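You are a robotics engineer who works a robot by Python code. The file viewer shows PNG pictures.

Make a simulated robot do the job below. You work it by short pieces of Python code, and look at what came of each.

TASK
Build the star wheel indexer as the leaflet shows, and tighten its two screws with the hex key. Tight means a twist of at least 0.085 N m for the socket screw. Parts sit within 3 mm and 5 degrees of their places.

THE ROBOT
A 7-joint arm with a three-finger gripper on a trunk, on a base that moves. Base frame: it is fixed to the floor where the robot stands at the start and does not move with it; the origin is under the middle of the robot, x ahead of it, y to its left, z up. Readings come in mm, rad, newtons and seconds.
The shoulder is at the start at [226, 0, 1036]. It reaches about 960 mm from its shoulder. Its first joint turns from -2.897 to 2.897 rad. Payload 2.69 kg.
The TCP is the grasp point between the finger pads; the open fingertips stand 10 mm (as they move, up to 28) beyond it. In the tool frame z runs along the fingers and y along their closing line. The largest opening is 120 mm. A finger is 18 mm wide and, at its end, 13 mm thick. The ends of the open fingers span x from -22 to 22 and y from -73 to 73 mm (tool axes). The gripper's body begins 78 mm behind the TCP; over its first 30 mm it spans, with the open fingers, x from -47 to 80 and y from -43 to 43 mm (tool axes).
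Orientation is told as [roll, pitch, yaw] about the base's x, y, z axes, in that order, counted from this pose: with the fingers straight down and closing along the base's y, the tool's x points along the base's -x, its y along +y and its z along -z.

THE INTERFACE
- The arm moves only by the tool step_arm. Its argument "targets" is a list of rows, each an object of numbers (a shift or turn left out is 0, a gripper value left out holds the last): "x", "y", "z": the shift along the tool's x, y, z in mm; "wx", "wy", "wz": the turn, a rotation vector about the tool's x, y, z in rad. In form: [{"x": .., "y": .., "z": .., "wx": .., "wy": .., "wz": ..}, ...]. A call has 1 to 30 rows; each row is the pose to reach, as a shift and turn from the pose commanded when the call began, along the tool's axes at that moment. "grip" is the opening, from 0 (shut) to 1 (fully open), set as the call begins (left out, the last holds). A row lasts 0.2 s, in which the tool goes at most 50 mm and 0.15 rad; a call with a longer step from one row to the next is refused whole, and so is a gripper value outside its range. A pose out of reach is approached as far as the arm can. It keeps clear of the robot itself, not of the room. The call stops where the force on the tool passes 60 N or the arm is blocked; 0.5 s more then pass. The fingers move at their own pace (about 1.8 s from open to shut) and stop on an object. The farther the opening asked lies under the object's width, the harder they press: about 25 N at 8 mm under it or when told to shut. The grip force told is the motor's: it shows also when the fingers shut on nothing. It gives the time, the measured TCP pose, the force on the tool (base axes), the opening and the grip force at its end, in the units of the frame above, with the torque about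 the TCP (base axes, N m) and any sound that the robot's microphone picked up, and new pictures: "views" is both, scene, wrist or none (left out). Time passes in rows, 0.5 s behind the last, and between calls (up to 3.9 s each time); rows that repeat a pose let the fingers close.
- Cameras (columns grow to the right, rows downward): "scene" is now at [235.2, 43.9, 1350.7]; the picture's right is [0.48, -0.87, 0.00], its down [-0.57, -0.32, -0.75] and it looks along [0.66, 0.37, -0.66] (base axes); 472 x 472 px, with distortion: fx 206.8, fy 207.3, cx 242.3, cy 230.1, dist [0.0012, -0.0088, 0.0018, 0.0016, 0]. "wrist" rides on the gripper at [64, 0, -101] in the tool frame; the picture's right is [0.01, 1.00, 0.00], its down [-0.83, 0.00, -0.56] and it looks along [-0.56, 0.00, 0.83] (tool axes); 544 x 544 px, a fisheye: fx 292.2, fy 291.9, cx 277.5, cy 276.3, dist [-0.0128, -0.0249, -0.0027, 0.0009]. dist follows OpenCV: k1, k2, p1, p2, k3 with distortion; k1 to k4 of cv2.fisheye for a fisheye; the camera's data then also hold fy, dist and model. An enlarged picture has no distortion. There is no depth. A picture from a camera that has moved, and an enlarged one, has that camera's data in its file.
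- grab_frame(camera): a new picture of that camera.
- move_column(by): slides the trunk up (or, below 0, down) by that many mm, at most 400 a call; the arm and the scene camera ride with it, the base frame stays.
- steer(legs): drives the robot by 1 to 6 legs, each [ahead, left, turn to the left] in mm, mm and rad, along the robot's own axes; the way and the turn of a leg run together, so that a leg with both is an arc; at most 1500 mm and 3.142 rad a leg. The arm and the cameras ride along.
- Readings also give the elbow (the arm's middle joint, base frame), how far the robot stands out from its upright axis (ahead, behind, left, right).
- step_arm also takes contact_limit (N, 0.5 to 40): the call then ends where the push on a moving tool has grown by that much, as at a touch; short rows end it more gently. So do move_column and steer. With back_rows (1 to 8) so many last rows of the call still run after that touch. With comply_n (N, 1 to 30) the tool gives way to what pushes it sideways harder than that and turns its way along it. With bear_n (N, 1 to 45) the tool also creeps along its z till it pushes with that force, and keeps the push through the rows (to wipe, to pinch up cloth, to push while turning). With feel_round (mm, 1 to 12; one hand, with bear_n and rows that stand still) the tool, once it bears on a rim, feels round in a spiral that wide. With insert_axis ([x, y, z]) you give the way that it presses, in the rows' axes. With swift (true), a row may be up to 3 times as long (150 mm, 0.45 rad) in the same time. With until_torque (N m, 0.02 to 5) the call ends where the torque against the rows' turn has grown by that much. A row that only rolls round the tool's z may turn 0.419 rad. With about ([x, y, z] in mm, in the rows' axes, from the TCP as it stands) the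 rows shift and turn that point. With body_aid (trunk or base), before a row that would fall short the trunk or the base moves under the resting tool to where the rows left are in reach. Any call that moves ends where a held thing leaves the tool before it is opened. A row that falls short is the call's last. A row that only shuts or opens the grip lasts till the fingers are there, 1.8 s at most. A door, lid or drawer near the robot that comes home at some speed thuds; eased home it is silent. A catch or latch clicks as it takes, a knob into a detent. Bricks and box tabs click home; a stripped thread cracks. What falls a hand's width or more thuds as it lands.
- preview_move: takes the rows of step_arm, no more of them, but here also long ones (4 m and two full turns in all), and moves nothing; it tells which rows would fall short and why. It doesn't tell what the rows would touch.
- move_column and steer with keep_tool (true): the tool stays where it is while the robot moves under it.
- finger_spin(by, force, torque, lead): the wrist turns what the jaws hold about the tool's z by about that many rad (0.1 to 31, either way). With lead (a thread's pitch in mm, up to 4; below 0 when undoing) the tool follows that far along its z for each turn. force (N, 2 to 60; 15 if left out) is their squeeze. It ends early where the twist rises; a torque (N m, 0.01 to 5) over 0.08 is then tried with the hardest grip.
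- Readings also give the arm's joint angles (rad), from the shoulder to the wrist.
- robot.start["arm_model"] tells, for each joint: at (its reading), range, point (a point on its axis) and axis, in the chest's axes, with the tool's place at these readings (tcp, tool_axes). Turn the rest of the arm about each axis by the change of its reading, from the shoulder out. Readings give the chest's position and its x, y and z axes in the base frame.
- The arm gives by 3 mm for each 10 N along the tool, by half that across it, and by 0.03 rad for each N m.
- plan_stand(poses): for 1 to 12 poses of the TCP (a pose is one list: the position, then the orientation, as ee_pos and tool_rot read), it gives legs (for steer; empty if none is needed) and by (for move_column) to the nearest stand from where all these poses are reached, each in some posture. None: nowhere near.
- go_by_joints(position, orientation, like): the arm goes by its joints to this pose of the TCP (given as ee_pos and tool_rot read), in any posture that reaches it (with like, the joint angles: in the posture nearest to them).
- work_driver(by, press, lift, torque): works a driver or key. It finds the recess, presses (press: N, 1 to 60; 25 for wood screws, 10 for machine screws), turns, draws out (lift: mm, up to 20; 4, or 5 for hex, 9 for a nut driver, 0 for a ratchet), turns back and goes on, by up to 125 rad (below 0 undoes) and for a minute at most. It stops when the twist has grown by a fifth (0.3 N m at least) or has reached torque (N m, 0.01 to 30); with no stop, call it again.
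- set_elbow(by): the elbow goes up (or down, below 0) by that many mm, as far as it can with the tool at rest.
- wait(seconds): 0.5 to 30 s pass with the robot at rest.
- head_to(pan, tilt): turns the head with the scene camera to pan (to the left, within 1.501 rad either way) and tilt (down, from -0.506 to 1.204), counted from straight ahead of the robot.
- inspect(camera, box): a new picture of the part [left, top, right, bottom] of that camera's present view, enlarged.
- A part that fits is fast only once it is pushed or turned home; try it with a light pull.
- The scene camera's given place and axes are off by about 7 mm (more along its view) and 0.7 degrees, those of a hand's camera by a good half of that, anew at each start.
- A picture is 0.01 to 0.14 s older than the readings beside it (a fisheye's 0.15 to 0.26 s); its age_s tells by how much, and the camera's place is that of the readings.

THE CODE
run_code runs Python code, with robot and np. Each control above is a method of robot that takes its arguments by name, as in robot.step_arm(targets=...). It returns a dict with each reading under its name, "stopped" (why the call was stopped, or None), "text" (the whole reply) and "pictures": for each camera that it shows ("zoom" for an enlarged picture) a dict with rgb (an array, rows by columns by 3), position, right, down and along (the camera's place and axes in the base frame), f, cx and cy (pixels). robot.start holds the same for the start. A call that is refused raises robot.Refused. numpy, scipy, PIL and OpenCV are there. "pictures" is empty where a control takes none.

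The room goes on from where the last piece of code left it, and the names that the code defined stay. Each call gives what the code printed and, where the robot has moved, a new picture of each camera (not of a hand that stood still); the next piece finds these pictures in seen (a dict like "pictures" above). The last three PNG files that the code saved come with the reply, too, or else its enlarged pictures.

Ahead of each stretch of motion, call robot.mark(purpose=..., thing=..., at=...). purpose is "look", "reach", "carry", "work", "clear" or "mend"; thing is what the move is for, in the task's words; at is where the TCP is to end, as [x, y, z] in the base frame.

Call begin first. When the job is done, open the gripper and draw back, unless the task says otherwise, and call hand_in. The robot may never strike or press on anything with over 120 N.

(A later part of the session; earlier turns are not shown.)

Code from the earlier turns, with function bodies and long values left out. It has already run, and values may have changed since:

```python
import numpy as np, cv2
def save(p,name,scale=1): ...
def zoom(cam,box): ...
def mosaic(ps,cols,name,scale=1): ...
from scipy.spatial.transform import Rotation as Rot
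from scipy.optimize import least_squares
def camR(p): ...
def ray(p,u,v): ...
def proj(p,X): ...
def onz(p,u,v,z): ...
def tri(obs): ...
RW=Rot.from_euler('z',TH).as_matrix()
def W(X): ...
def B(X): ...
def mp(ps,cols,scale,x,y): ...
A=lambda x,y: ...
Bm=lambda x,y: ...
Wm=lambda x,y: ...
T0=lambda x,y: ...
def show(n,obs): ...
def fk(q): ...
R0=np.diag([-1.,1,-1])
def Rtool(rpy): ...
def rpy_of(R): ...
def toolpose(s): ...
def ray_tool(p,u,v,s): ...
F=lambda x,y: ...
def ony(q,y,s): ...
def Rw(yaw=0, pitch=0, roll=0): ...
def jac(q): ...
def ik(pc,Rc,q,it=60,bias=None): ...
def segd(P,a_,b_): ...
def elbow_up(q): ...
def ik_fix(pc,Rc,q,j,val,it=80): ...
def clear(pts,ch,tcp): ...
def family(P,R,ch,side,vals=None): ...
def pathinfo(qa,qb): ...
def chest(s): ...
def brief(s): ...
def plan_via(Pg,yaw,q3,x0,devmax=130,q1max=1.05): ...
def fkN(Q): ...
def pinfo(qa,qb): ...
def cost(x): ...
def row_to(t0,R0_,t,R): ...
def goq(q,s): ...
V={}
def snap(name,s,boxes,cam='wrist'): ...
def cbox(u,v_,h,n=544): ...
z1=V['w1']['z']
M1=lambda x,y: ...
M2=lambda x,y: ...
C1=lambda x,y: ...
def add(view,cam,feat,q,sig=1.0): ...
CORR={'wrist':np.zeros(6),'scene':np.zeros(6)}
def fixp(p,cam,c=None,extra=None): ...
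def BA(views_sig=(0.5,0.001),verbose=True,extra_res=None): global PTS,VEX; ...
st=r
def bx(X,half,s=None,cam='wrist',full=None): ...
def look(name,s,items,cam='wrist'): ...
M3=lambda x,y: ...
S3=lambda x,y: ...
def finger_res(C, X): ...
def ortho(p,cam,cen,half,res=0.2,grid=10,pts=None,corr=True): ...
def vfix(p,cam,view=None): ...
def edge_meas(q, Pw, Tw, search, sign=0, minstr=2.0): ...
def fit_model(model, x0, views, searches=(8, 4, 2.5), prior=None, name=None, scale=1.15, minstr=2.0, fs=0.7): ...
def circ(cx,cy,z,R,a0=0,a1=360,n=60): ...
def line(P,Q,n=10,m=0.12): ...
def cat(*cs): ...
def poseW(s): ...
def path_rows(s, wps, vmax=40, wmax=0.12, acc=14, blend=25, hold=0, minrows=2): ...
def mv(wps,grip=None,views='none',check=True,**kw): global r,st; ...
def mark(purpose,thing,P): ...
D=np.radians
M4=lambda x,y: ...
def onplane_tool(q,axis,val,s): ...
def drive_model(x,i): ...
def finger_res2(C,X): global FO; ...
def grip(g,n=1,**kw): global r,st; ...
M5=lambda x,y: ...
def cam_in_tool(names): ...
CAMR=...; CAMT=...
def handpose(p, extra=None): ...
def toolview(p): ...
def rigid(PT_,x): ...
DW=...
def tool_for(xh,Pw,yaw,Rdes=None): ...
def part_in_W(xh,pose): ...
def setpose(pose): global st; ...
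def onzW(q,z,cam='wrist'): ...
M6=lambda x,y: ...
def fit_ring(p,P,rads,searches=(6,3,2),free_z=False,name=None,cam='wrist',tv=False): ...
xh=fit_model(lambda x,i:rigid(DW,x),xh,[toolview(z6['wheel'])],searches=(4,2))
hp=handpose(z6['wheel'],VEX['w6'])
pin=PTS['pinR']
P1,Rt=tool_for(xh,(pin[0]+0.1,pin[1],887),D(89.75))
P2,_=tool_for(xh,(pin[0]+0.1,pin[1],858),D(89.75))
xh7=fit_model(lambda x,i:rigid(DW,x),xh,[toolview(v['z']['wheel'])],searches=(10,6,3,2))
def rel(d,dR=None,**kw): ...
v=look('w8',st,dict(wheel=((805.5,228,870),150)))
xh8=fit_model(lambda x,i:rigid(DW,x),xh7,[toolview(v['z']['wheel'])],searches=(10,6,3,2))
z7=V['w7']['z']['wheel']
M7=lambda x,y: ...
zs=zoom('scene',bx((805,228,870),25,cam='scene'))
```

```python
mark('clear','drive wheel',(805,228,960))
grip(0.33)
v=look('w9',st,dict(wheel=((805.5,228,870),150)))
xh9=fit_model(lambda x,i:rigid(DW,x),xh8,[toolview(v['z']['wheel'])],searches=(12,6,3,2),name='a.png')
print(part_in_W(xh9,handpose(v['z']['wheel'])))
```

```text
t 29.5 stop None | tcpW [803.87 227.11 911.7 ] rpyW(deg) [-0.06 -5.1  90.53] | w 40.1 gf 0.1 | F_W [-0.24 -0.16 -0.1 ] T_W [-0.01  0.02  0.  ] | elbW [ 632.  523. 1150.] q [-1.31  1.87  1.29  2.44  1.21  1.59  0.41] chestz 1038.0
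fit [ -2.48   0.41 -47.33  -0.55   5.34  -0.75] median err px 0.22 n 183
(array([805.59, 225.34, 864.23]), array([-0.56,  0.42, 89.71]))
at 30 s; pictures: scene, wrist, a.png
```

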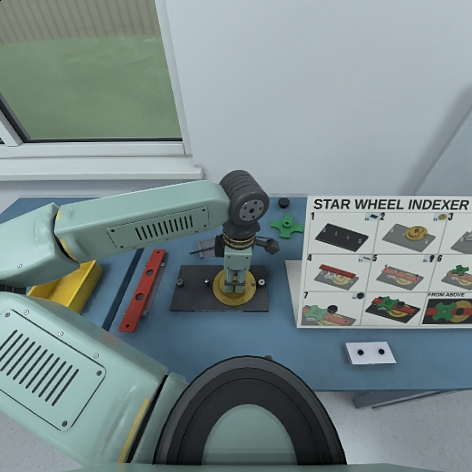

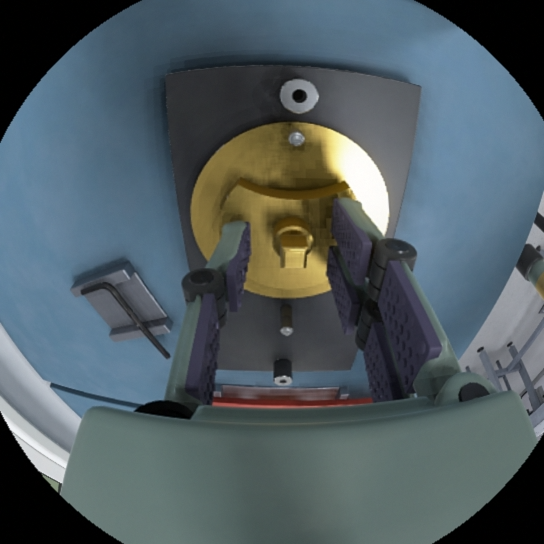

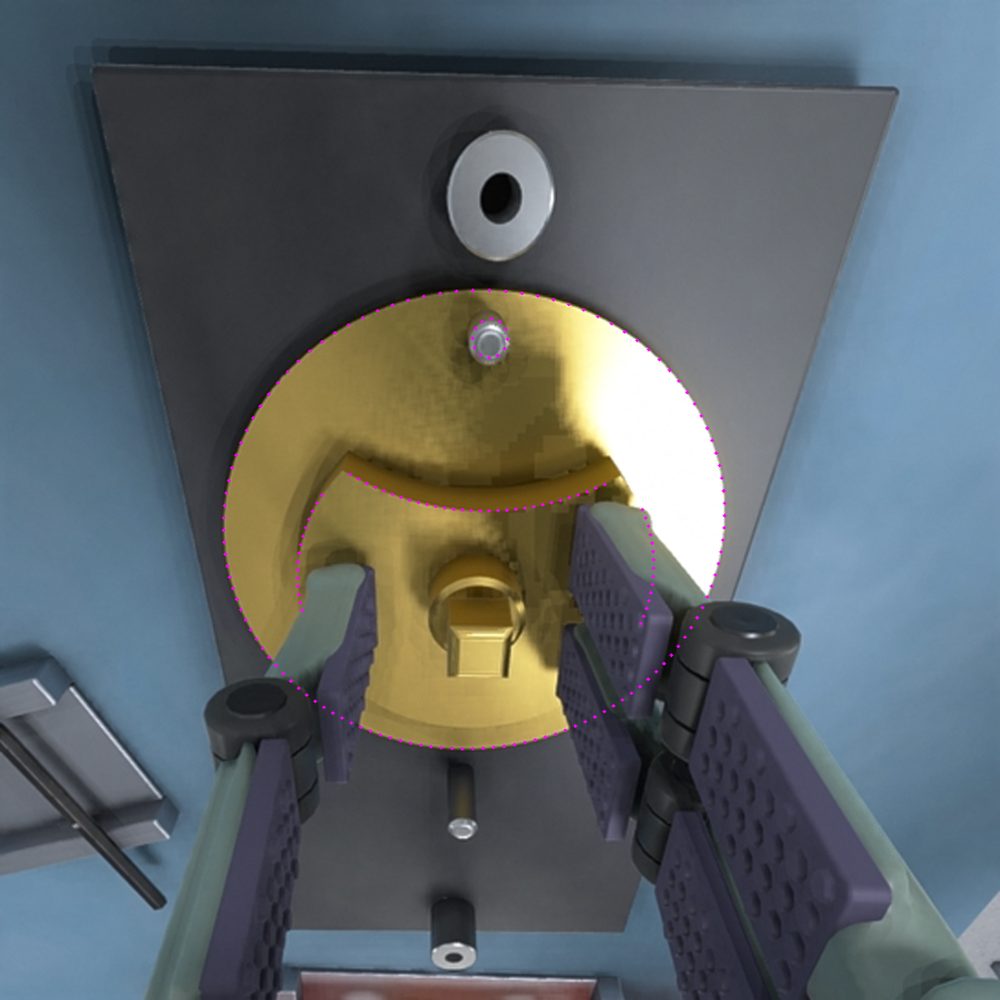

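```python
v=look('s4',st,dict(plate=((805,240,870),42),edge=((741,200,856),14),wh=((760,228,865),14)),cam='scene')
mosaic([v['z']['plate'],v['z']['edge'],v['z']['wh']],2,'a.png',1.3)
q=fixp(v['z']['plate'],'scene')
for n in ('pinL','soR','plBR','plFR'): print(n,(proj(q,B(PTS[n]))[0]+.5)*1.3-.5)
```

```text
pinL [136.01 284.13]
soR [537.34 289.06]
plBR [561.72 170.07]
plFR [588.7  495.88]
at 30 s; pictures: a.png
```

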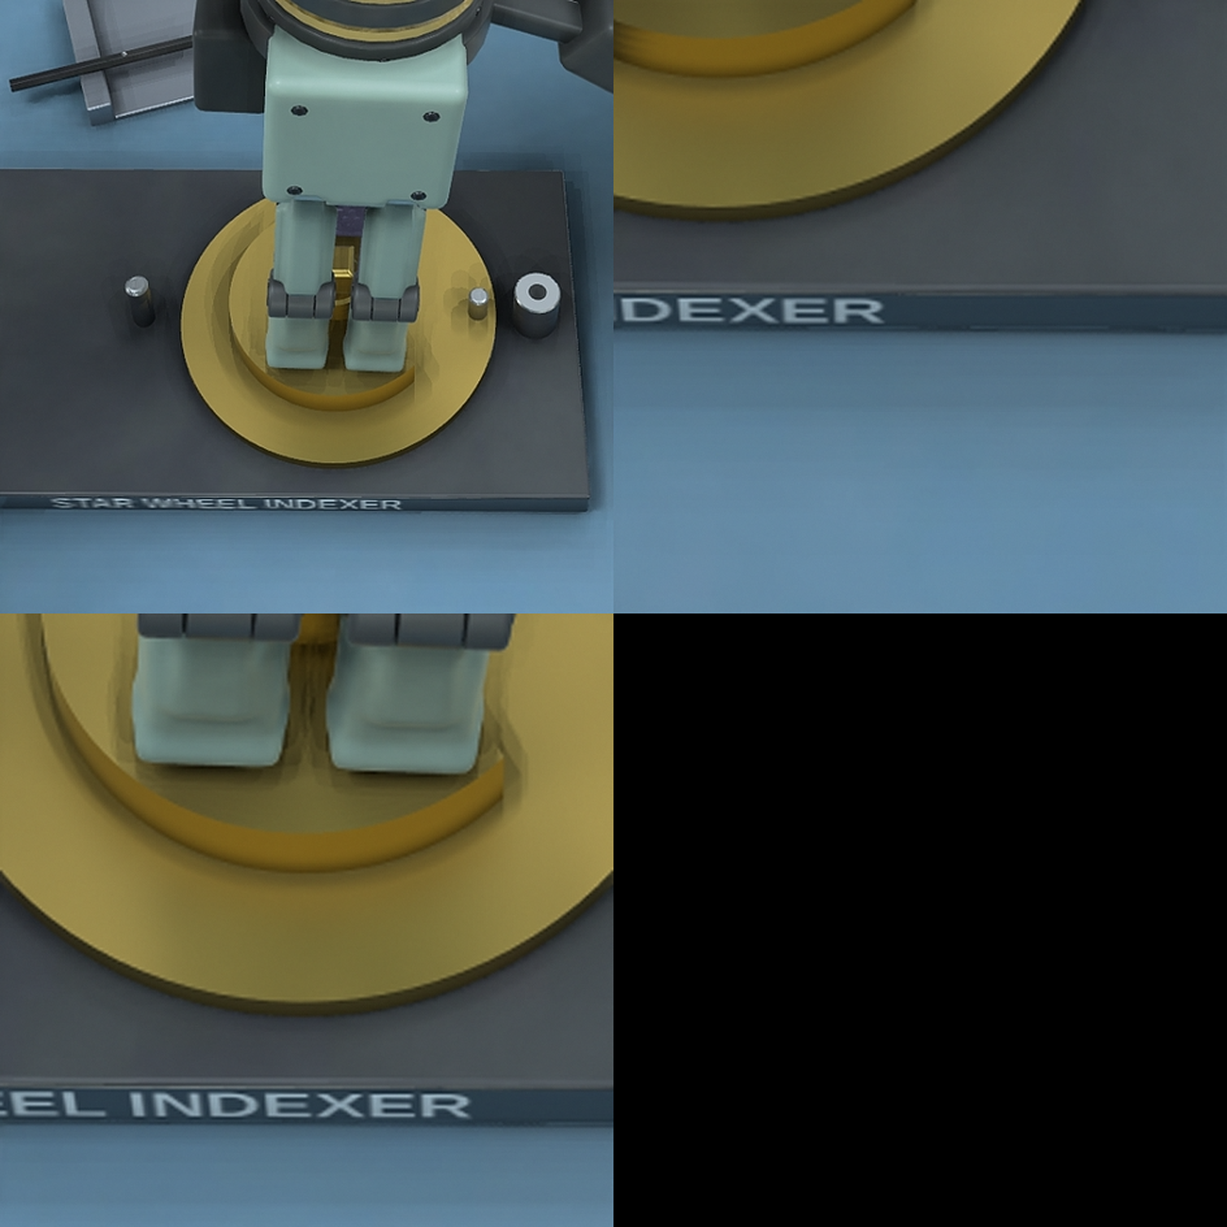

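```python
z9=V['w9']['z']['wheel']; M9=lambda x,y:(z9,(x+.5)/1.84-.5,(y+.5)/1.84-.5)
for n,q in [('soR',M9(501,198)),('pinL',M9(462.5,828.5)),('soL',M9(454,958)),('plBR',M9(93,66)),('plFR',M9(899,89)),('keytip',M9(161,904)),('crank2',M9(489,344))]: add('w9','wrist',n,q,0.7)
zs4=V['s4']['z']['plate']; S4=lambda x,y:(zs4,(x+.5)/1.3-.5,(y+.5)/1.3-.5)
for n,q in [('soR',S4(537.5,291)),('pinL',S4(135.5,284.5)),('plBR',S4(563,172)),('plFR',S4(589,496)),('keytip',S4(11,84)),('crank2',S4(478,296))]: add('s4','scene',n,q,0.7)
BA(views_sig=(0.7,0.0015),extra_res=finger_res2,verbose=False); print({k:PTS[k] for k in('pinL','pinR','soL','soR','plBR','plFR','plBL','crank2','crank')})
vs=[vfix(z9,'wrist','w9'),vfix(zs4,'scene','s4')]
def m2(x,i):
    cx,cy,z,k=x[:4]
    return cat(circ(cx,cy,z+5*k,55.4*k,0,360,120) if i==0 else circ(cx,cy,z+5*k,55.4*k,60,300,80),circ(cx,cy,z+15.8*k,37.73*k,100,210,30))
x=fit_model(m2,[805.8,227.2,863,1.0],vs,searches=(5,3,2),name='a.png')
```

```text
{'pinL': array([805.73, 297.82, 883.8 ]), 'pinR': array([805.4 , 227.61, 883.81]), 'soL': array([806.16, 367.65, 880.57]), 'soR': array([805.25, 157.46, 881.27]), 'plBR': array([870.34, 142.42, 860.24]), 'plFR': array([740.84, 143.24, 860.96]), 'plBL': array([870.02, 381.82, 861.98]), 'crank2': array([805.53, 178.25, 877.23]), 'crank': array([1046.31,  356.8 ,  864.42])}
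fit [805.82 227.69 861.69   1.01] median err px 0.25 n 247
at 30 s; pictures: a.png
```

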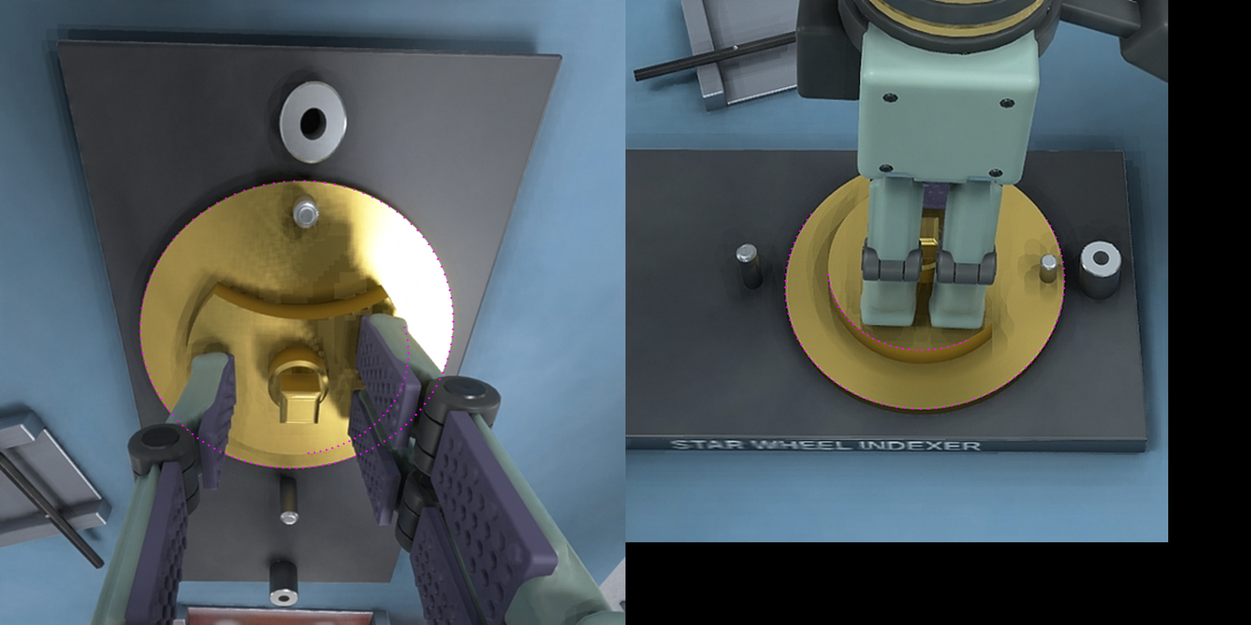

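```python
a1=onzW((z1['star'],75/1.15,358/1.15),862); a2=onzW((z1['pR'],60/1.15,(1187-625.6)/1.15),862); a3=onzW((z1['pR'],10/1.15,(1222-625.6)/1.15),862)
print(a1,a2,a3,'centre',(a1+a3)/2)
cs_=np.array([1042,-117.]); print([np.degrees(np.arctan2(*(k[:2]-cs_)[::-1])) for k in (a1,a2,a3)])
LEAF=np.array([[699+153*s,v_,850+263*s] for s in np.linspace(0,1,15) for v_ in np.linspace(-338,81,23)]+[[x_,-127,850+(880-x_)/28*240] for x_ in np.linspace(852,880,8)])
def simulate(s,poses_,q=None,every=2):
    cp,cR=chest(s); q=np.array(s['joint angles']) if q is None else q; cRw=RW.T@cR; cw=W(cp)
    for k,(P,R) in enumerate(poses_):
        q,e1,e2,pts=ik((P-cw)@cRw,cRw.T@R,q,it=25)
        if k%every==0 or k==len(poses_)-1:
            Pw=pts@cRw.T; print(k,P.round(),'q',q,'elb',(Pw[3]+cw).round(),'leaf',clear(Pw,cw,P),'cam',int(np.linalg.norm(LEAF-(P+R@[72,0,-105]),axis=1).min()),'err',round(e1,1))
    return q
rows,ps=path_rows(st,[((805,228,965),Rw(D(90))),((1020,150,975),Rw(D(45))),((1040,-110,955),Rw(D(30)))],blend=35)
qe=simulate(st,ps); print(len(rows))
qe=simulate(st,[(np.array([1042,-116,z]),Rw(D(30))) for z in (940,920,900)],q=qe)
```

```text
[1037.4   -53.55  862.  ] [ 986.1  -104.24  862.  ] [1023.1  -156.21  862.  ] centre [1030.25 -104.88  862.  ]
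[np.float64(94.14269336642276), np.float64(167.13938664953156), np.float64(-115.72897277741599)]
0 [804. 227. 918.] q [-1.32  1.87  1.27  2.44  1.19  1.6   0.41] elb [ 627.  524. 1153.] leaf [283, 142, 135] cam 66 err 0.0
2 [815. 224. 958.] q [-1.33  1.86  1.17  2.35  1.09  1.65  0.51] elb [ 623.  526. 1154.] leaf [283, 166, 142] cam 70 err 0.0
4 [872. 204. 968.] q [-1.16  1.85  1.23  2.18  1.14  1.68  0.73] elb [ 676.  503. 1150.] leaf [283, 153, 124] cam 58 err 0.0
6 [935. 181. 971.] q [-0.99  1.84  1.29  1.97  1.21  1.71  1.  ] elb [ 729.  471. 1144.] leaf [283, 159, 129] cam 71 err 0.0
8 [997. 157. 974.] q [-0.82  1.83  1.34  1.74  1.27  1.74  1.29] elb [ 773.  432. 1137.] leaf [277, 187, 164] cam 106 err 0.0
10 [1024.  100.  971.] q [-0.64  1.83  1.38  1.61  1.3   1.74  1.39] elb [ 809.  383. 1136.] leaf [259, 175, 172] cam 124 err 0.0
12 [1030.   24.  965.] q [-0.45  1.83  1.42  1.52  1.32  1.73  1.39] elb [ 838.  324. 1135.] leaf [225, 147, 177] cam 128 err 0.0
14 [1036.  -52.  959.] q [-0.25  1.82  1.46  1.37  1.34  1.72  1.42] elb [ 857.  256. 1132.] leaf [172, 122, 183] cam 124 err 0.0
16 [1040. -104.  955.] q [-0.11  1.82  1.49  1.23  1.36  1.72  1.47] elb [ 862.  205. 1129.] leaf [124, 95, 173] cam 122 err 0.0
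17 [1040. -110.  955.] q [-0.09  1.82  1.5   1.21  1.36  1.72  1.47] elb [ 862.  198. 1128.] leaf [118, 90, 172] cam 123 err 0.0
18
0 [1042 -116  940] q [-0.07  1.8   1.51  1.2   1.38  1.7   1.47] elb [ 864.  194. 1121.] leaf [113, 86, 171] cam 124 err 0.0
2 [1042 -116  900] q [-0.09  1.75  1.55  1.25  1.41  1.65  1.46] elb [ 868.  199. 1101.] leaf [118, 88, 167] cam 119 err 0.0
at 30 s; pictures: none, as the robot has not moved
```

```python
mark('reach','star wheel',(1042,-116,895))
mv([((805,232,962),Rw(D(88))),((1020,185,975),Rw(D(45))),((1038,-55,955),Rw(D(40)))],blend=35,hold=1)
v=look('w10',st,dict(star=((1042,-116,865),85),dial=((1035,56,865),70),knob=((1147,53,870),45)))
zs=zoom('scene',[240,100,400,260])
mosaic(list(v['z'].values())+[zs],2,'a.png',1.15)
```

```text
t 34.0 stop None | tcpW [1040.68  -54.59  950.  ] rpyW(deg) [ 0.    0.   39.99] | w 40.1 gf 0.0 | F_W [-0.69  0.14 -0.6 ] T_W [0.02 0.01 0.01] | elbW [ 857.  250. 1127.] q [-0.24  1.81  1.48  1.35  1.35  1.71  1.31] chestz 1038.0
at 34 s; pictures: scene, wrist, a.png
```

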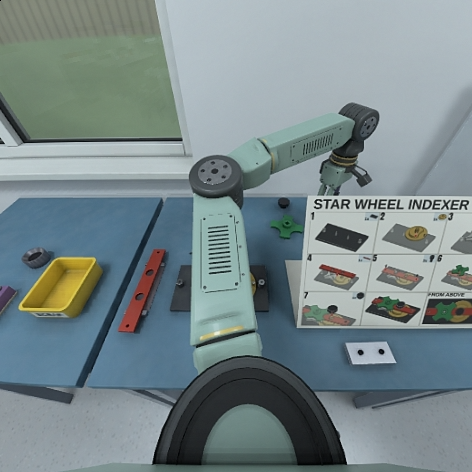

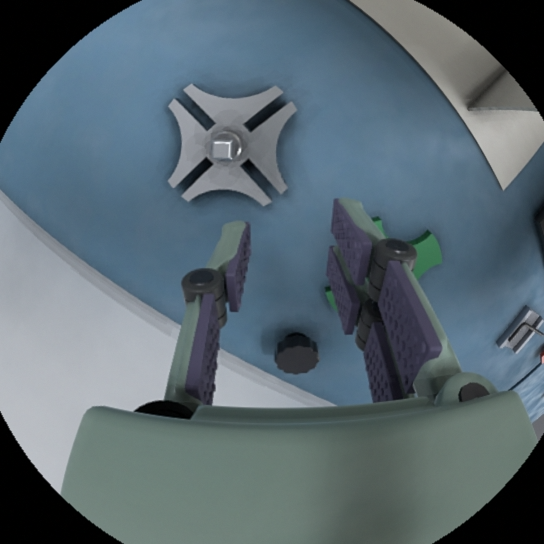

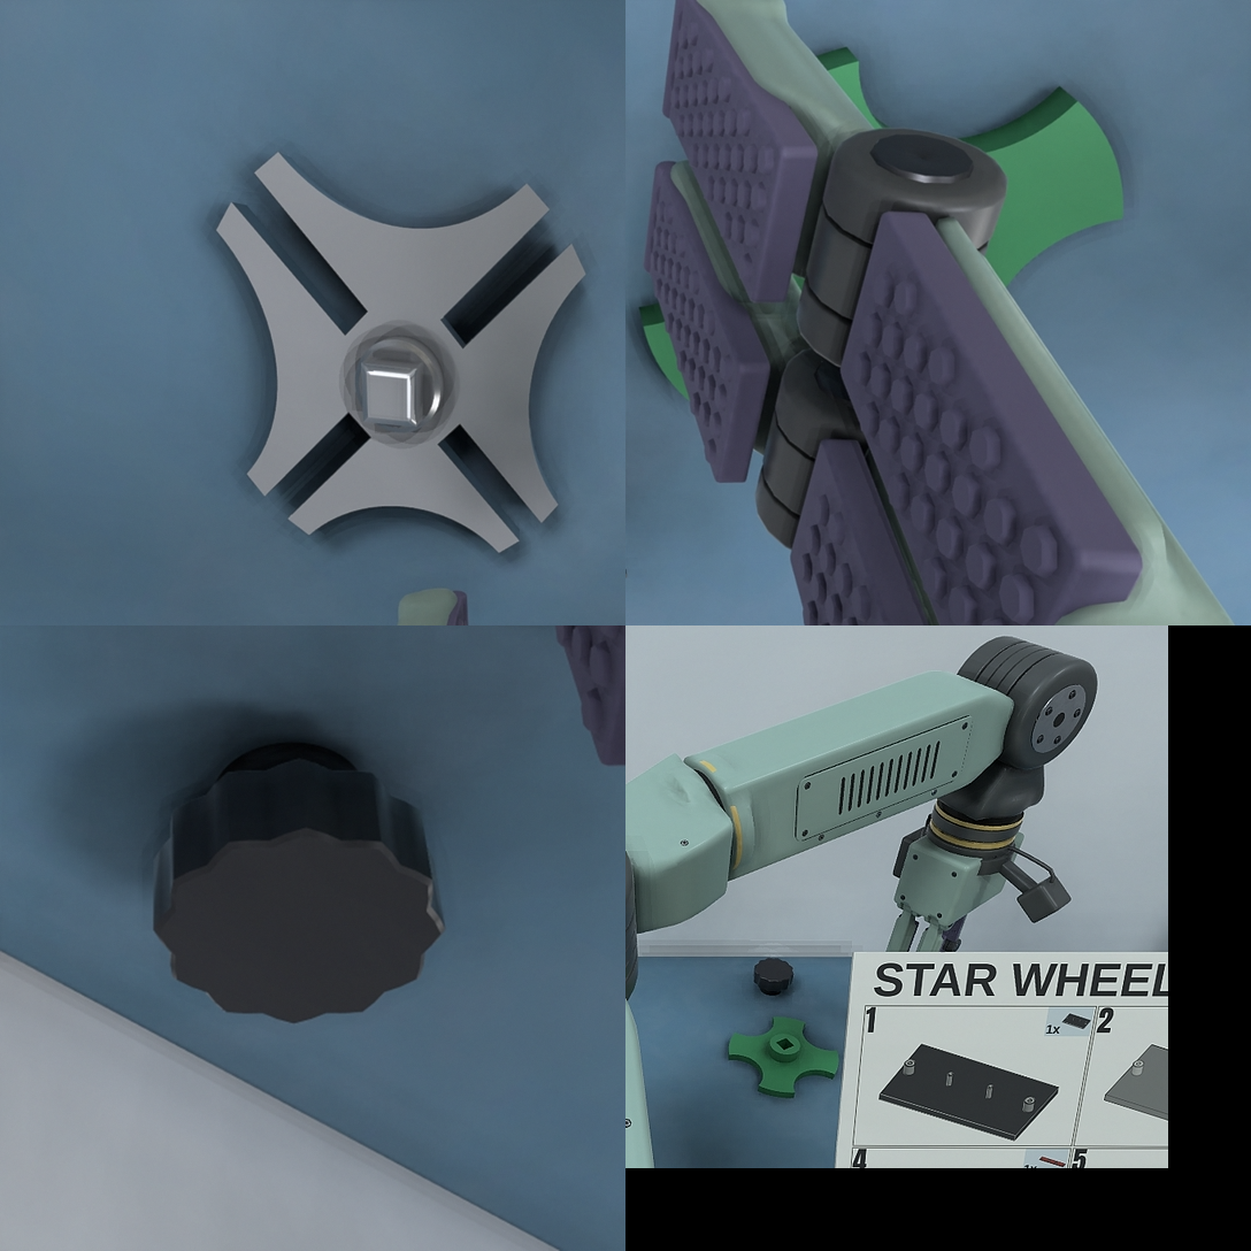

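```python
z10=V['w10']['z']; M10=lambda x,y: mp([z10['star']]*4,2,1.15,x,y)
tips=[(279,152),(254,174),(231,202),(216,229),(247,474),(265,496),(288,518),(309,535),(500,552),(519,542),(542,522),(559,506),(586,273),(570,243),(549,210),(526,184)]
for z in (865,):
    Pp=np.array([onzW(M10(*q),z) for q in tips]); c_=Pp.mean(0); print(z,c_,np.linalg.norm(Pp-c_,axis=1),np.degrees(np.arctan2(*(Pp-c_)[:,1::-1].T)))
    print([onzW(M10(*q),z)-c_ for q in [(367,312),(347,334),(441,321),(465,346)]])
def star_shape(Rc=38.2,hw=3.4,Rt=49.5,z=0,dc=70):
    cs=[]
    for k in range(4):
        a_=90*k; ca=np.radians(a_)
        cs.append(circ(dc*np.cos(ca),dc*np.sin(ca),z,Rc,a_+180-38,a_+180+41,20))
        e=np.array([np.cos(ca+np.pi/4),np.sin(ca+np.pi/4),0]); n_=np.array([-e[1],e[0],0]); zz=np.array([0,0,z])
        for sg in (1,-1): cs.append(line(e*18+sg*hw*n_+zz,e*48+sg*hw*n_+zz,8))
    return cat(*cs)
q=fixp(z10['star'],'wrist')
xs=fit_model(lambda x,i: rigid(star_shape(x[4],x[5]),np.array([x[0],x[1],x[2],0,0,x[3]])),[c_[0],c_[1],865,42,38.2,3.4],[q],searches=(12,6,3,2),name='a.png')
# tips seen from the earlier view
for qq,q1 in [((500,552),(63,373)),((542,522),(53,356))]:
    X,e=tri([(q,*M10(*qq)[1:]),(vfix(z1['star'],'wrist','w1'),q1[0]/1.15,q1[1]/1.15)]); print(W(X),e)
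```

```text
865 [1033.38 -112.32  865.  ] [49.35 49.34 49.51 49.62 49.51 49.41 49.28 49.5  49.3  49.59 49.29 49.77
 49.55 49.17 49.25 49.23] [-112.83 -104.5   -95.43  -87.77  -22.57  -14.71   -5.6     2.36   67.88
   74.99   84.91   92.26  157.52  165.47  174.43 -177.65]
[array([ -6.49, -15.12,   0.  ]), array([  0.48, -16.27,   0.  ]), array([-16.37,  -0.72,   0.  ]), array([-15.91,   6.81,   0.  ])]
fit [1025.39 -110.35  905.9    40.89   44.28    0.18] median err px 0.56 n 80
[1050.83  -66.78  862.86] [1.75, 1.75]
[1038.68  -62.89  864.86] [0.91, 0.91]
at 34 s; pictures: a.png
```

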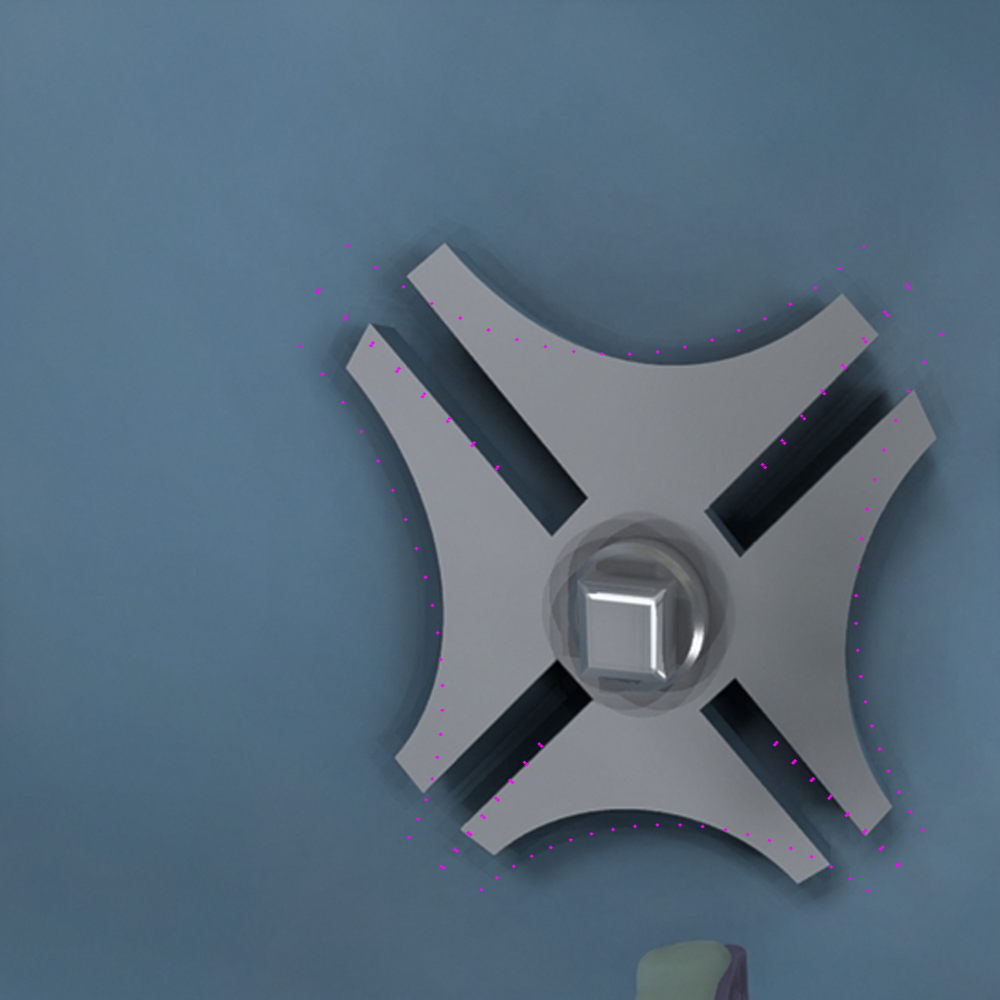

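```python
xs=fit_model(lambda x,i: rigid(star_shape(x[3],x[4],dc=x[5]),np.array([x[0],x[1],865,0,0,x[2]])),[c_[0],c_[1],34.9,38.8,3.8,70],[q],searches=(8,4,2),name='a.png')
STAR=star_shape(xs[3],xs[4],dc=xs[5])
rows,ps=path_rows(st,[((xs[0],xs[1],935),Rw(D(xs[2]))),((xs[0],xs[1],895),None)],blend=15)
simulate(st,ps,every=1);
```

```text
fit [1033.37 -112.41   34.86   38.68    3.92   69.89] median err px 0.02 n 144
0 [1040.  -60.  949.] q [-0.23  1.81  1.48  1.34  1.36  1.71  1.32] elb [ 859.  248. 1126.] leaf [164, 118, 183] cam 130 err 0.0
1 [1038.  -76.  944.] q [-0.19  1.8   1.49  1.32  1.36  1.71  1.33] elb [ 861.  235. 1124.] leaf [152, 112, 175] cam 124 err 0.0
2 [1035. -102.  937.] q [-0.13  1.79  1.5   1.28  1.37  1.7   1.35] elb [ 864.  212. 1120.] leaf [130, 96, 165] cam 119 err 0.0
3 [1033. -112.  917.] q [-0.11  1.77  1.52  1.28  1.39  1.67  1.35] elb [ 866.  205. 1110.] leaf [124, 90, 161] cam 117 err 0.0
4 [1033. -112.  901.] q [-0.11  1.75  1.54  1.29  1.41  1.65  1.34] elb [ 868.  207. 1102.] leaf [125, 91, 158] cam 114 err 0.0
5 [1033. -112.  895.] q [-0.11  1.74  1.54  1.3   1.41  1.64  1.34] elb [ 868.  208. 1099.] leaf [126, 91, 158] cam 114 err 0.0
at 34 s; pictures: a.png
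```

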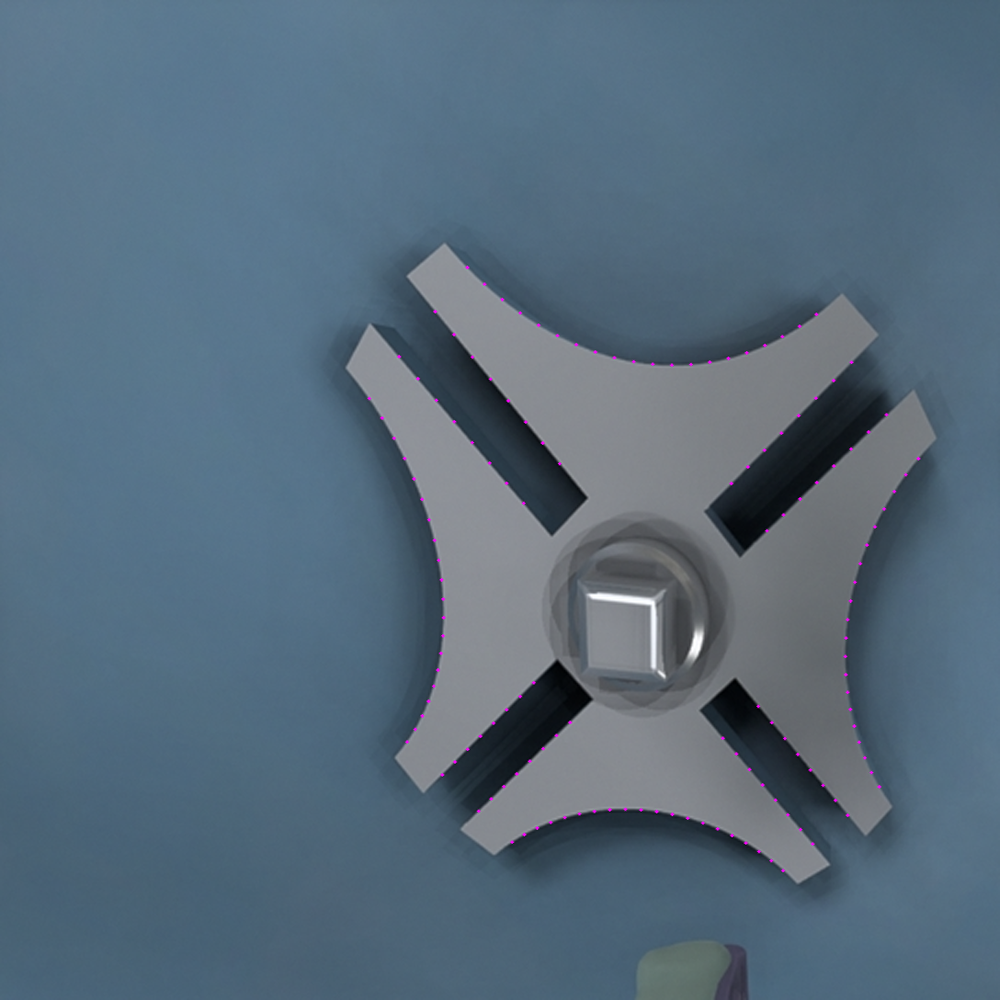

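```python
setpose(handpose(z10['star']))
mv([((xs[0],xs[1],935),Rw(D(xs[2]))),((xs[0],xs[1],895.5),None)],blend=15,vmax=22,acc=8,hold=1)
v=look('w11',st,dict(star=((1033,-112,865),120)))
xh=fit_model(lambda x,i: rigid(STAR,np.r_[x[:3],0,0,x[3]]),[0,0,-30.5,0],[toolview(v['z']['star'])],searches=(14,8,4,2),name='a.png')
```

```text
t 35.9 stop None | tcpW [1035.34 -112.21  898.5 ] rpyW(deg) [ 0.11 -0.29 34.61] | w 40.1 gf 0.1 | F_W [-1.    0.11  0.4 ] T_W [-0.01 -0.01  0.02] | elbW [ 867.  205. 1099.] q [-0.11  1.75  1.54  1.29  1.41  1.65  1.35] chestz 1038.0
fit [  0.89   2.28 -34.64   0.3 ] median err px 0.21 n 133
at 36 s; pictures: scene, wrist, a.png
```

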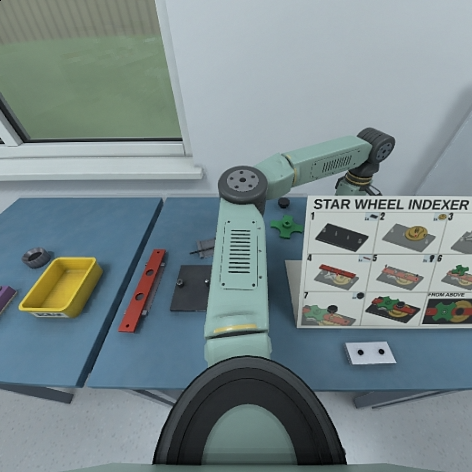

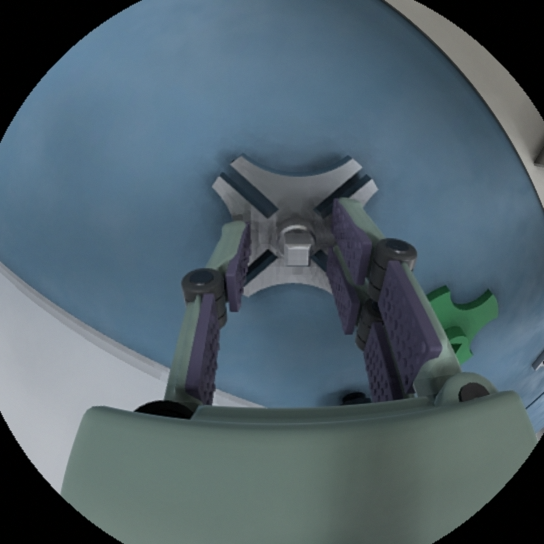

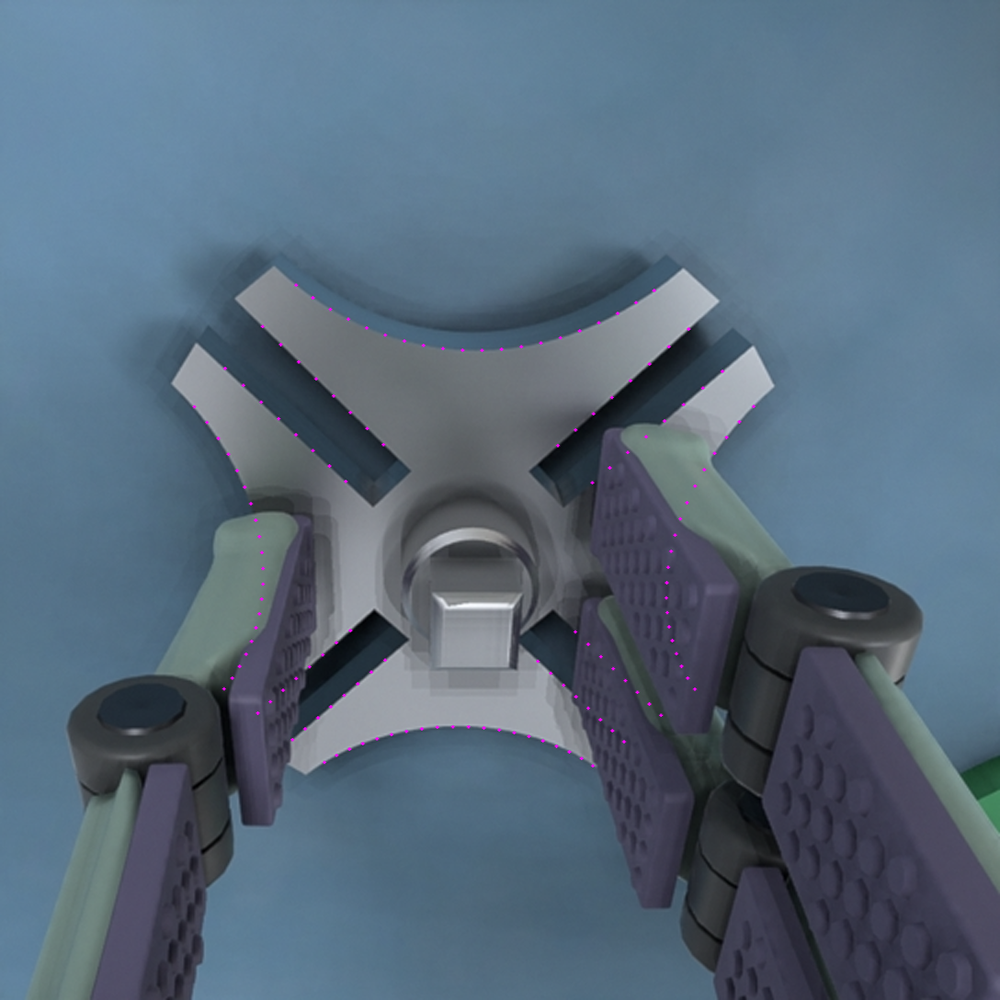

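```python
def relT(d,dyaw=0,**kw):
    # shift given in 'toolview' axes (ahead, left, up of the hand)
    t,R=poseW(st); return mv([(t+R@R0.T@np.array(d,float),Rot.from_euler('z',D(dyaw)).as_matrix()@R)],**kw)
relT((0.9,2.2,-4.4),0.3,vmax=4,acc=4,check=False)
grip(0.0)
v=look('w12',st,dict(star=((1033,-112,865),120)))
xh=fit_model(lambda x,i: rigid(STAR,x),[0,0,-30.5,0,0,0],[toolview(v['z']['star'])],searches=(12,8,4,2),name='a.png')
```

```text
t 36.7 stop None | tcpW [1033.26 -109.43  892.8 ] rpyW(deg) [ 0.06 -0.23 35.07] | w 40.1 gf 0.1 | F_W [ 0.24 -1.79  1.4 ] T_W [-0.05  0.    0.01] | elbW [ 869.  210. 1102.] q [-0.12  1.74  1.55  1.31  1.42  1.64  1.34] chestz 1038.1
t 37.9 stop None | tcpW [1033.44 -109.06  892.4 ] rpyW(deg) [-0.06 -0.11 35.07] | w 19.0 gf 24.7 | F_W [1.45 0.11 1.  ] T_W [ 0.01 -0.03  0.01] | elbW [ 871.  211. 1098.] q [-0.12  1.74  1.54  1.31  1.42  1.64  1.34] chestz 1038.0
fit [  0.69   0.13 -29.24  -0.93   0.05  -0.04] median err px 0.12 n 120
at 38 s; pictures: scene, wrist, a.png
```

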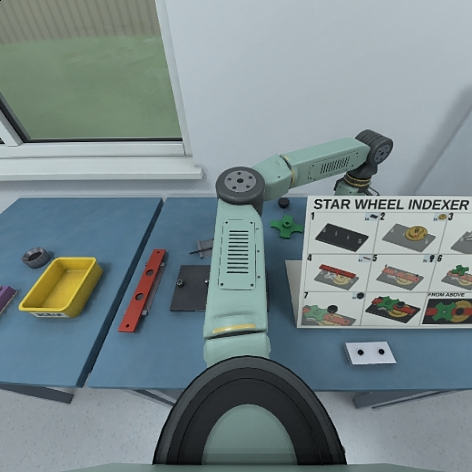

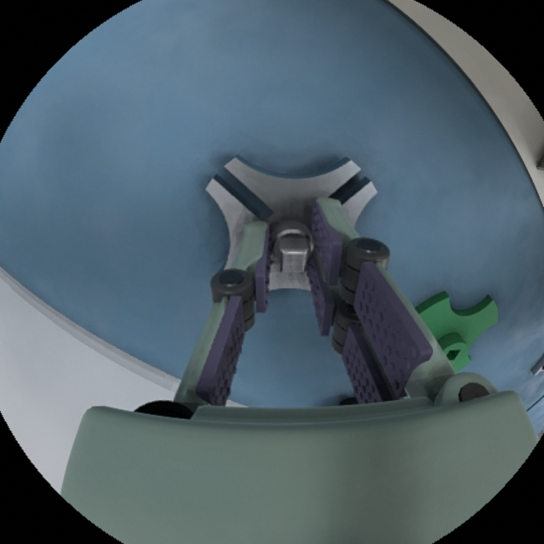

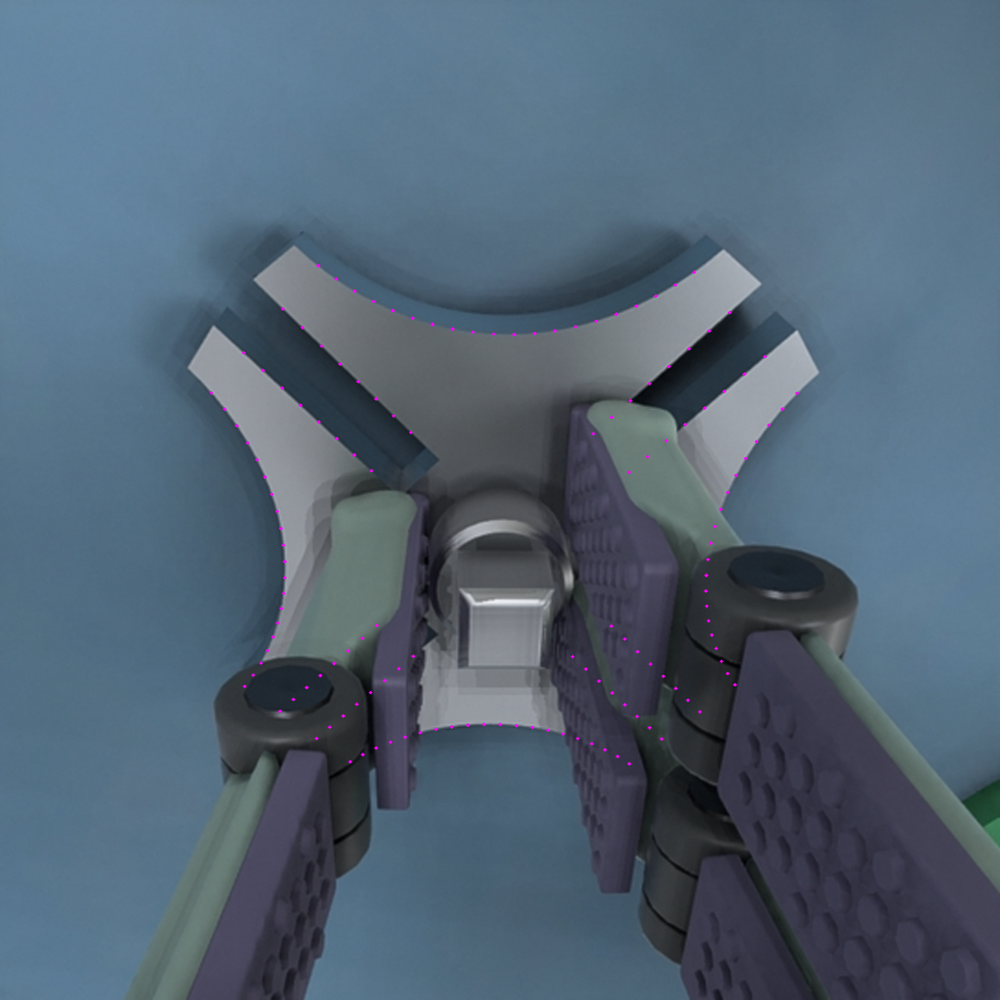

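```python
mark('carry','star wheel',(805.7,297.8,906))
t,_=poseW(st)
Pt,Rt=tool_for(np.r_[xh[:3],0,0,xh[5]],(805.7,297.8,906),D(89.75))
rows,ps=path_rows(st,[((t[0],t[1]+5,955),None),((1025,200,962),Rw(D(55))),((Pt[0],Pt[1],958),Rt),(Pt,Rt)],blend=28,vmax=38)
simulate(st,ps,every=3); print(len(rows))
mv([((t[0],t[1]+5,955),None),((1025,200,962),Rw(D(55))),((Pt[0],Pt[1],958),Rt),(Pt,Rt)],blend=28,vmax=38,hold=2); print(st.get('mean force'))
v=look('w13',st,dict(star=((805.7,297.8,900),125),drv=((805.7,235,878),110)))
xh=fit_model(lambda x,i: rigid(STAR,x),xh,[toolview(v['z']['star'])],searches=(12,8,4,2))
print(part_in_W(xh,handpose(v['z']['star'])))
mosaic(list(v['z'].values()),2,'a.png',1.15)
```

```text
0 [1033. -109.  899.] q [-0.12  1.75  1.54  1.31  1.41  1.64  1.34] elb [ 867.  211. 1102.] leaf [129, 93, 159] cam 113 err 0.0
3 [1033.  -72.  956.] q [-0.21  1.82  1.47  1.34  1.35  1.72  1.33] elb [ 859.  240. 1130.] leaf [157, 113, 173] cam 119 err 0.0
6 [1029.   38.  958.] q [-0.49  1.82  1.43  1.55  1.32  1.72  1.28] elb [ 834.  336. 1132.] leaf [233, 150, 177] cam 135 err 0.0
9 [1026.  148.  961.] q [-0.75  1.81  1.39  1.65  1.31  1.73  1.3 ] elb [ 790.  413. 1131.] leaf [270, 194, 186] cam 138 err 0.0
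12 [972. 223. 961.] q [-1.01  1.81  1.33  1.86  1.27  1.72  1.14] elb [ 725.  479. 1131.] leaf [283, 204, 186] cam 126 err 0.0
15 [872. 268. 959.] q [-1.32  1.81  1.23  2.17  1.18  1.7   0.84] elb [ 630.  530. 1134.] leaf [283, 204, 187] cam 120 err 0.0
18 [806. 297. 942.] q [-1.54  1.77  1.19  2.36  1.16  1.68  0.69] elb [ 554.  551. 1122.] leaf [283, 230, 216] cam 144 err 0.0
19 [806. 297. 935.] q [-1.54  1.76  1.21  2.37  1.18  1.68  0.69] elb [ 554.  552. 1119.] leaf [283, 228, 216] cam 144 err 0.0
20
t 42.4 stop None | tcpW [805.18 296.81 933.6 ] rpyW(deg) [-0.23  0.   89.84] | w 19.0 gf 24.9 | F_W [-0.02 -0.1  -4.  ] T_W [0.01 0.01 0.06] | elbW [ 553.  549. 1121.] q [-1.54  1.76  1.21  2.37  1.18  1.67  0.69] chestz 1038.0
[0.26, -0.65, -3.8]
fit [  0.49   0.13 -29.14  -0.76   0.02  -0.09] median err px 0.15 n 120
(array([806.35, 295.59, 905.15]), array([-0.86,  0.08, 89.74]))
at 42 s; pictures: scene, wrist, a.png
```

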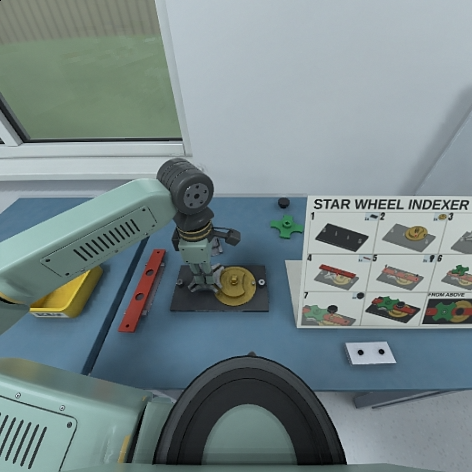

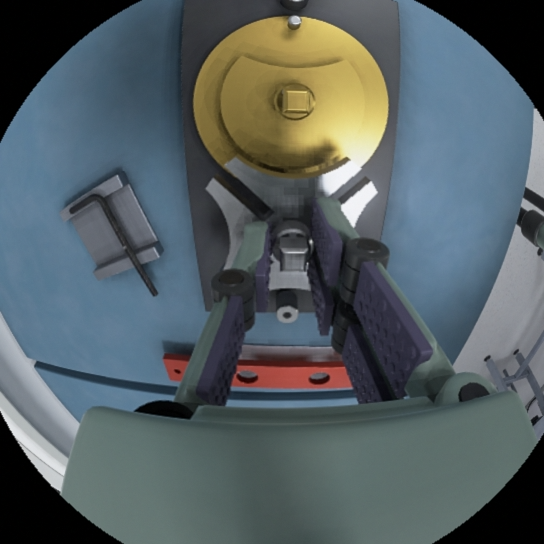

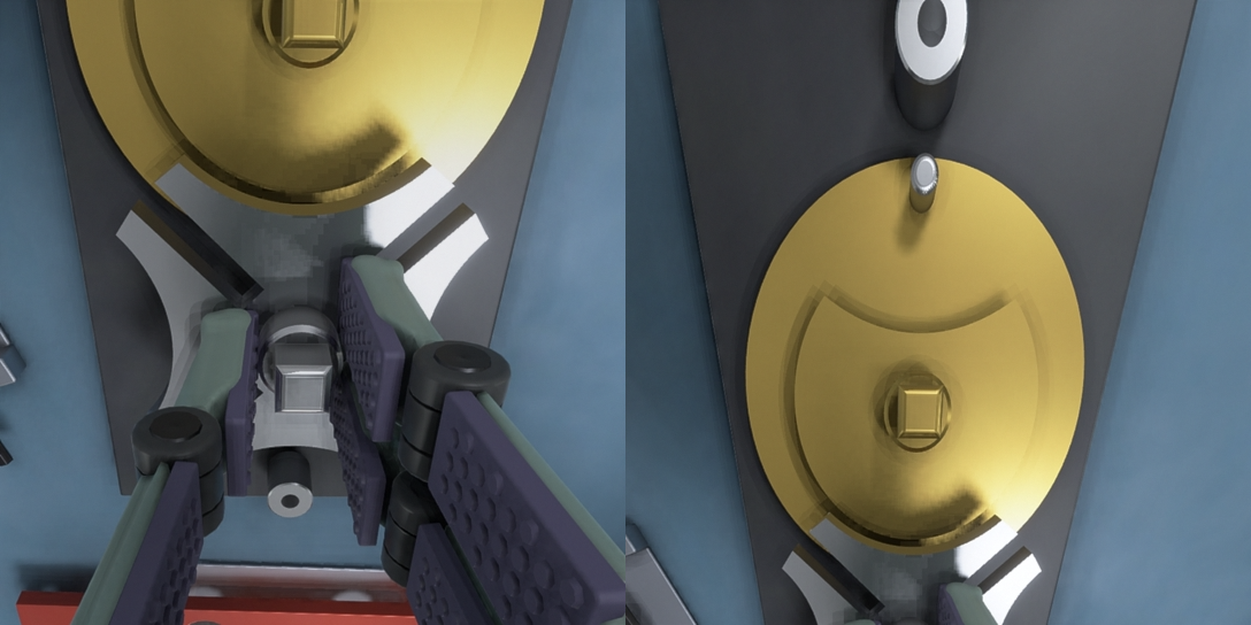

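```python
PC=np.array([805.68,262.62]); PA=D(89.75); PD=np.array([np.cos(PA),np.sin(PA)])
def pp(s_,z): return np.r_[PC+s_*PD,z]
def posed(p,t,R):
    q=dict(p); Rc=RW@R@CAMR; q.update(position=B(t+R@CAMT),right=Rc[:,0],down=Rc[:,1],along=Rc[:,2]); return fixp(q,'wrist')
def localize(zs,models,searches=(14,7,3,2),sig=(1.0,0.12),name=None,init=None,minstr=2.0):
    t0,R0_=handpose(zs[0]); x=np.zeros(6) if init is None else np.array(init,float)
    if not isinstance(models,list): models=[models]*len(zs)
    pose=lambda x:(t0+x[:3],Rot.from_rotvec(np.radians(x[3:])).as_matrix()@R0_)
    for srch in searches:
        Ms=[edge_meas(posed(z,*pose(x)),*m,srch,minstr=minstr) for z,m in zip(zs,models)]
        def res(xx):
            return np.concatenate([((proj(posed(z,*pose(xx)),B(m[0]))-M[0])*M[1]).sum(1)[M[2]]*0.5 for z,m,M in zip(zs,models,Ms)]+[0.3*xx[:3]/sig[0],0.3*xx[3:]/sig[1]])
        s=least_squares(res,x,loss='cauchy',f_scale=max(0.4,srch/10)); x=s.x
    print('loc',x,'median px',(2*np.median(np.abs(s.fun))).round(2),len(s.fun))
    if name:
        ims=[]
        for z,m in zip(zs,models):
            im=cv2.resize(np.asarray(z['rgb']).astype(np.uint8),None,fx=2,fy=2,interpolation=cv2.INTER_CUBIC)
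            for u,v_ in proj(posed(z,*pose(x)),B(m[0])):
                if abs(u)<2000 and abs(v_)<2000: cv2.circle(im,(int(round((2*u+.5)*4)),int(round((2*v_+.5)*4))),5,(255,0,255),-1,cv2.LINE_AA,2)
            ims.append(im)
        mosaic(ims,min(2,len(ims)),name,0.6 if len(ims)>1 else 0.9)
    return pose(x)
z13=V['w13']['z']
v=look('w13',st,dict(soL=((806,367.6,881),30)))
ring=lambda s_,z,R,n=30,a0=0,a1=360: circ(*pp(s_,z),R,a0,a1,n)
mdl=[cat(ring(-105,881,3.16),ring(-35,866.8,56.1,80,140,400),ring(-35,877.7,38.2,30,140,215)),cat(ring(105,881,3.16),ring(105,881,8.0,20,20,160))]
hp=localize([z13['drv'],z13['soL']],mdl,name='a.png')
print(part_in_W(xh,hp),pp(35,0))
print('hub bottom',part_in_W(np.r_[xh[:3]+Rot.from_euler('xyz',np.radians(xh[3:])).apply([0,0,-15]),xh[3:]],hp))
```

```text
loc [ 0.9   0.05 -1.22  0.16  0.83 -0.08] median px 0.04 178
(array([806.82, 295.73, 903.93]), array([-0.03, -0.08, 89.66])) [805.83 297.62   0.  ]
hub bottom (array([806.83, 295.75, 888.93]), array([-0.03, -0.08, 89.66]))
at 42 s; pictures: a.png
```

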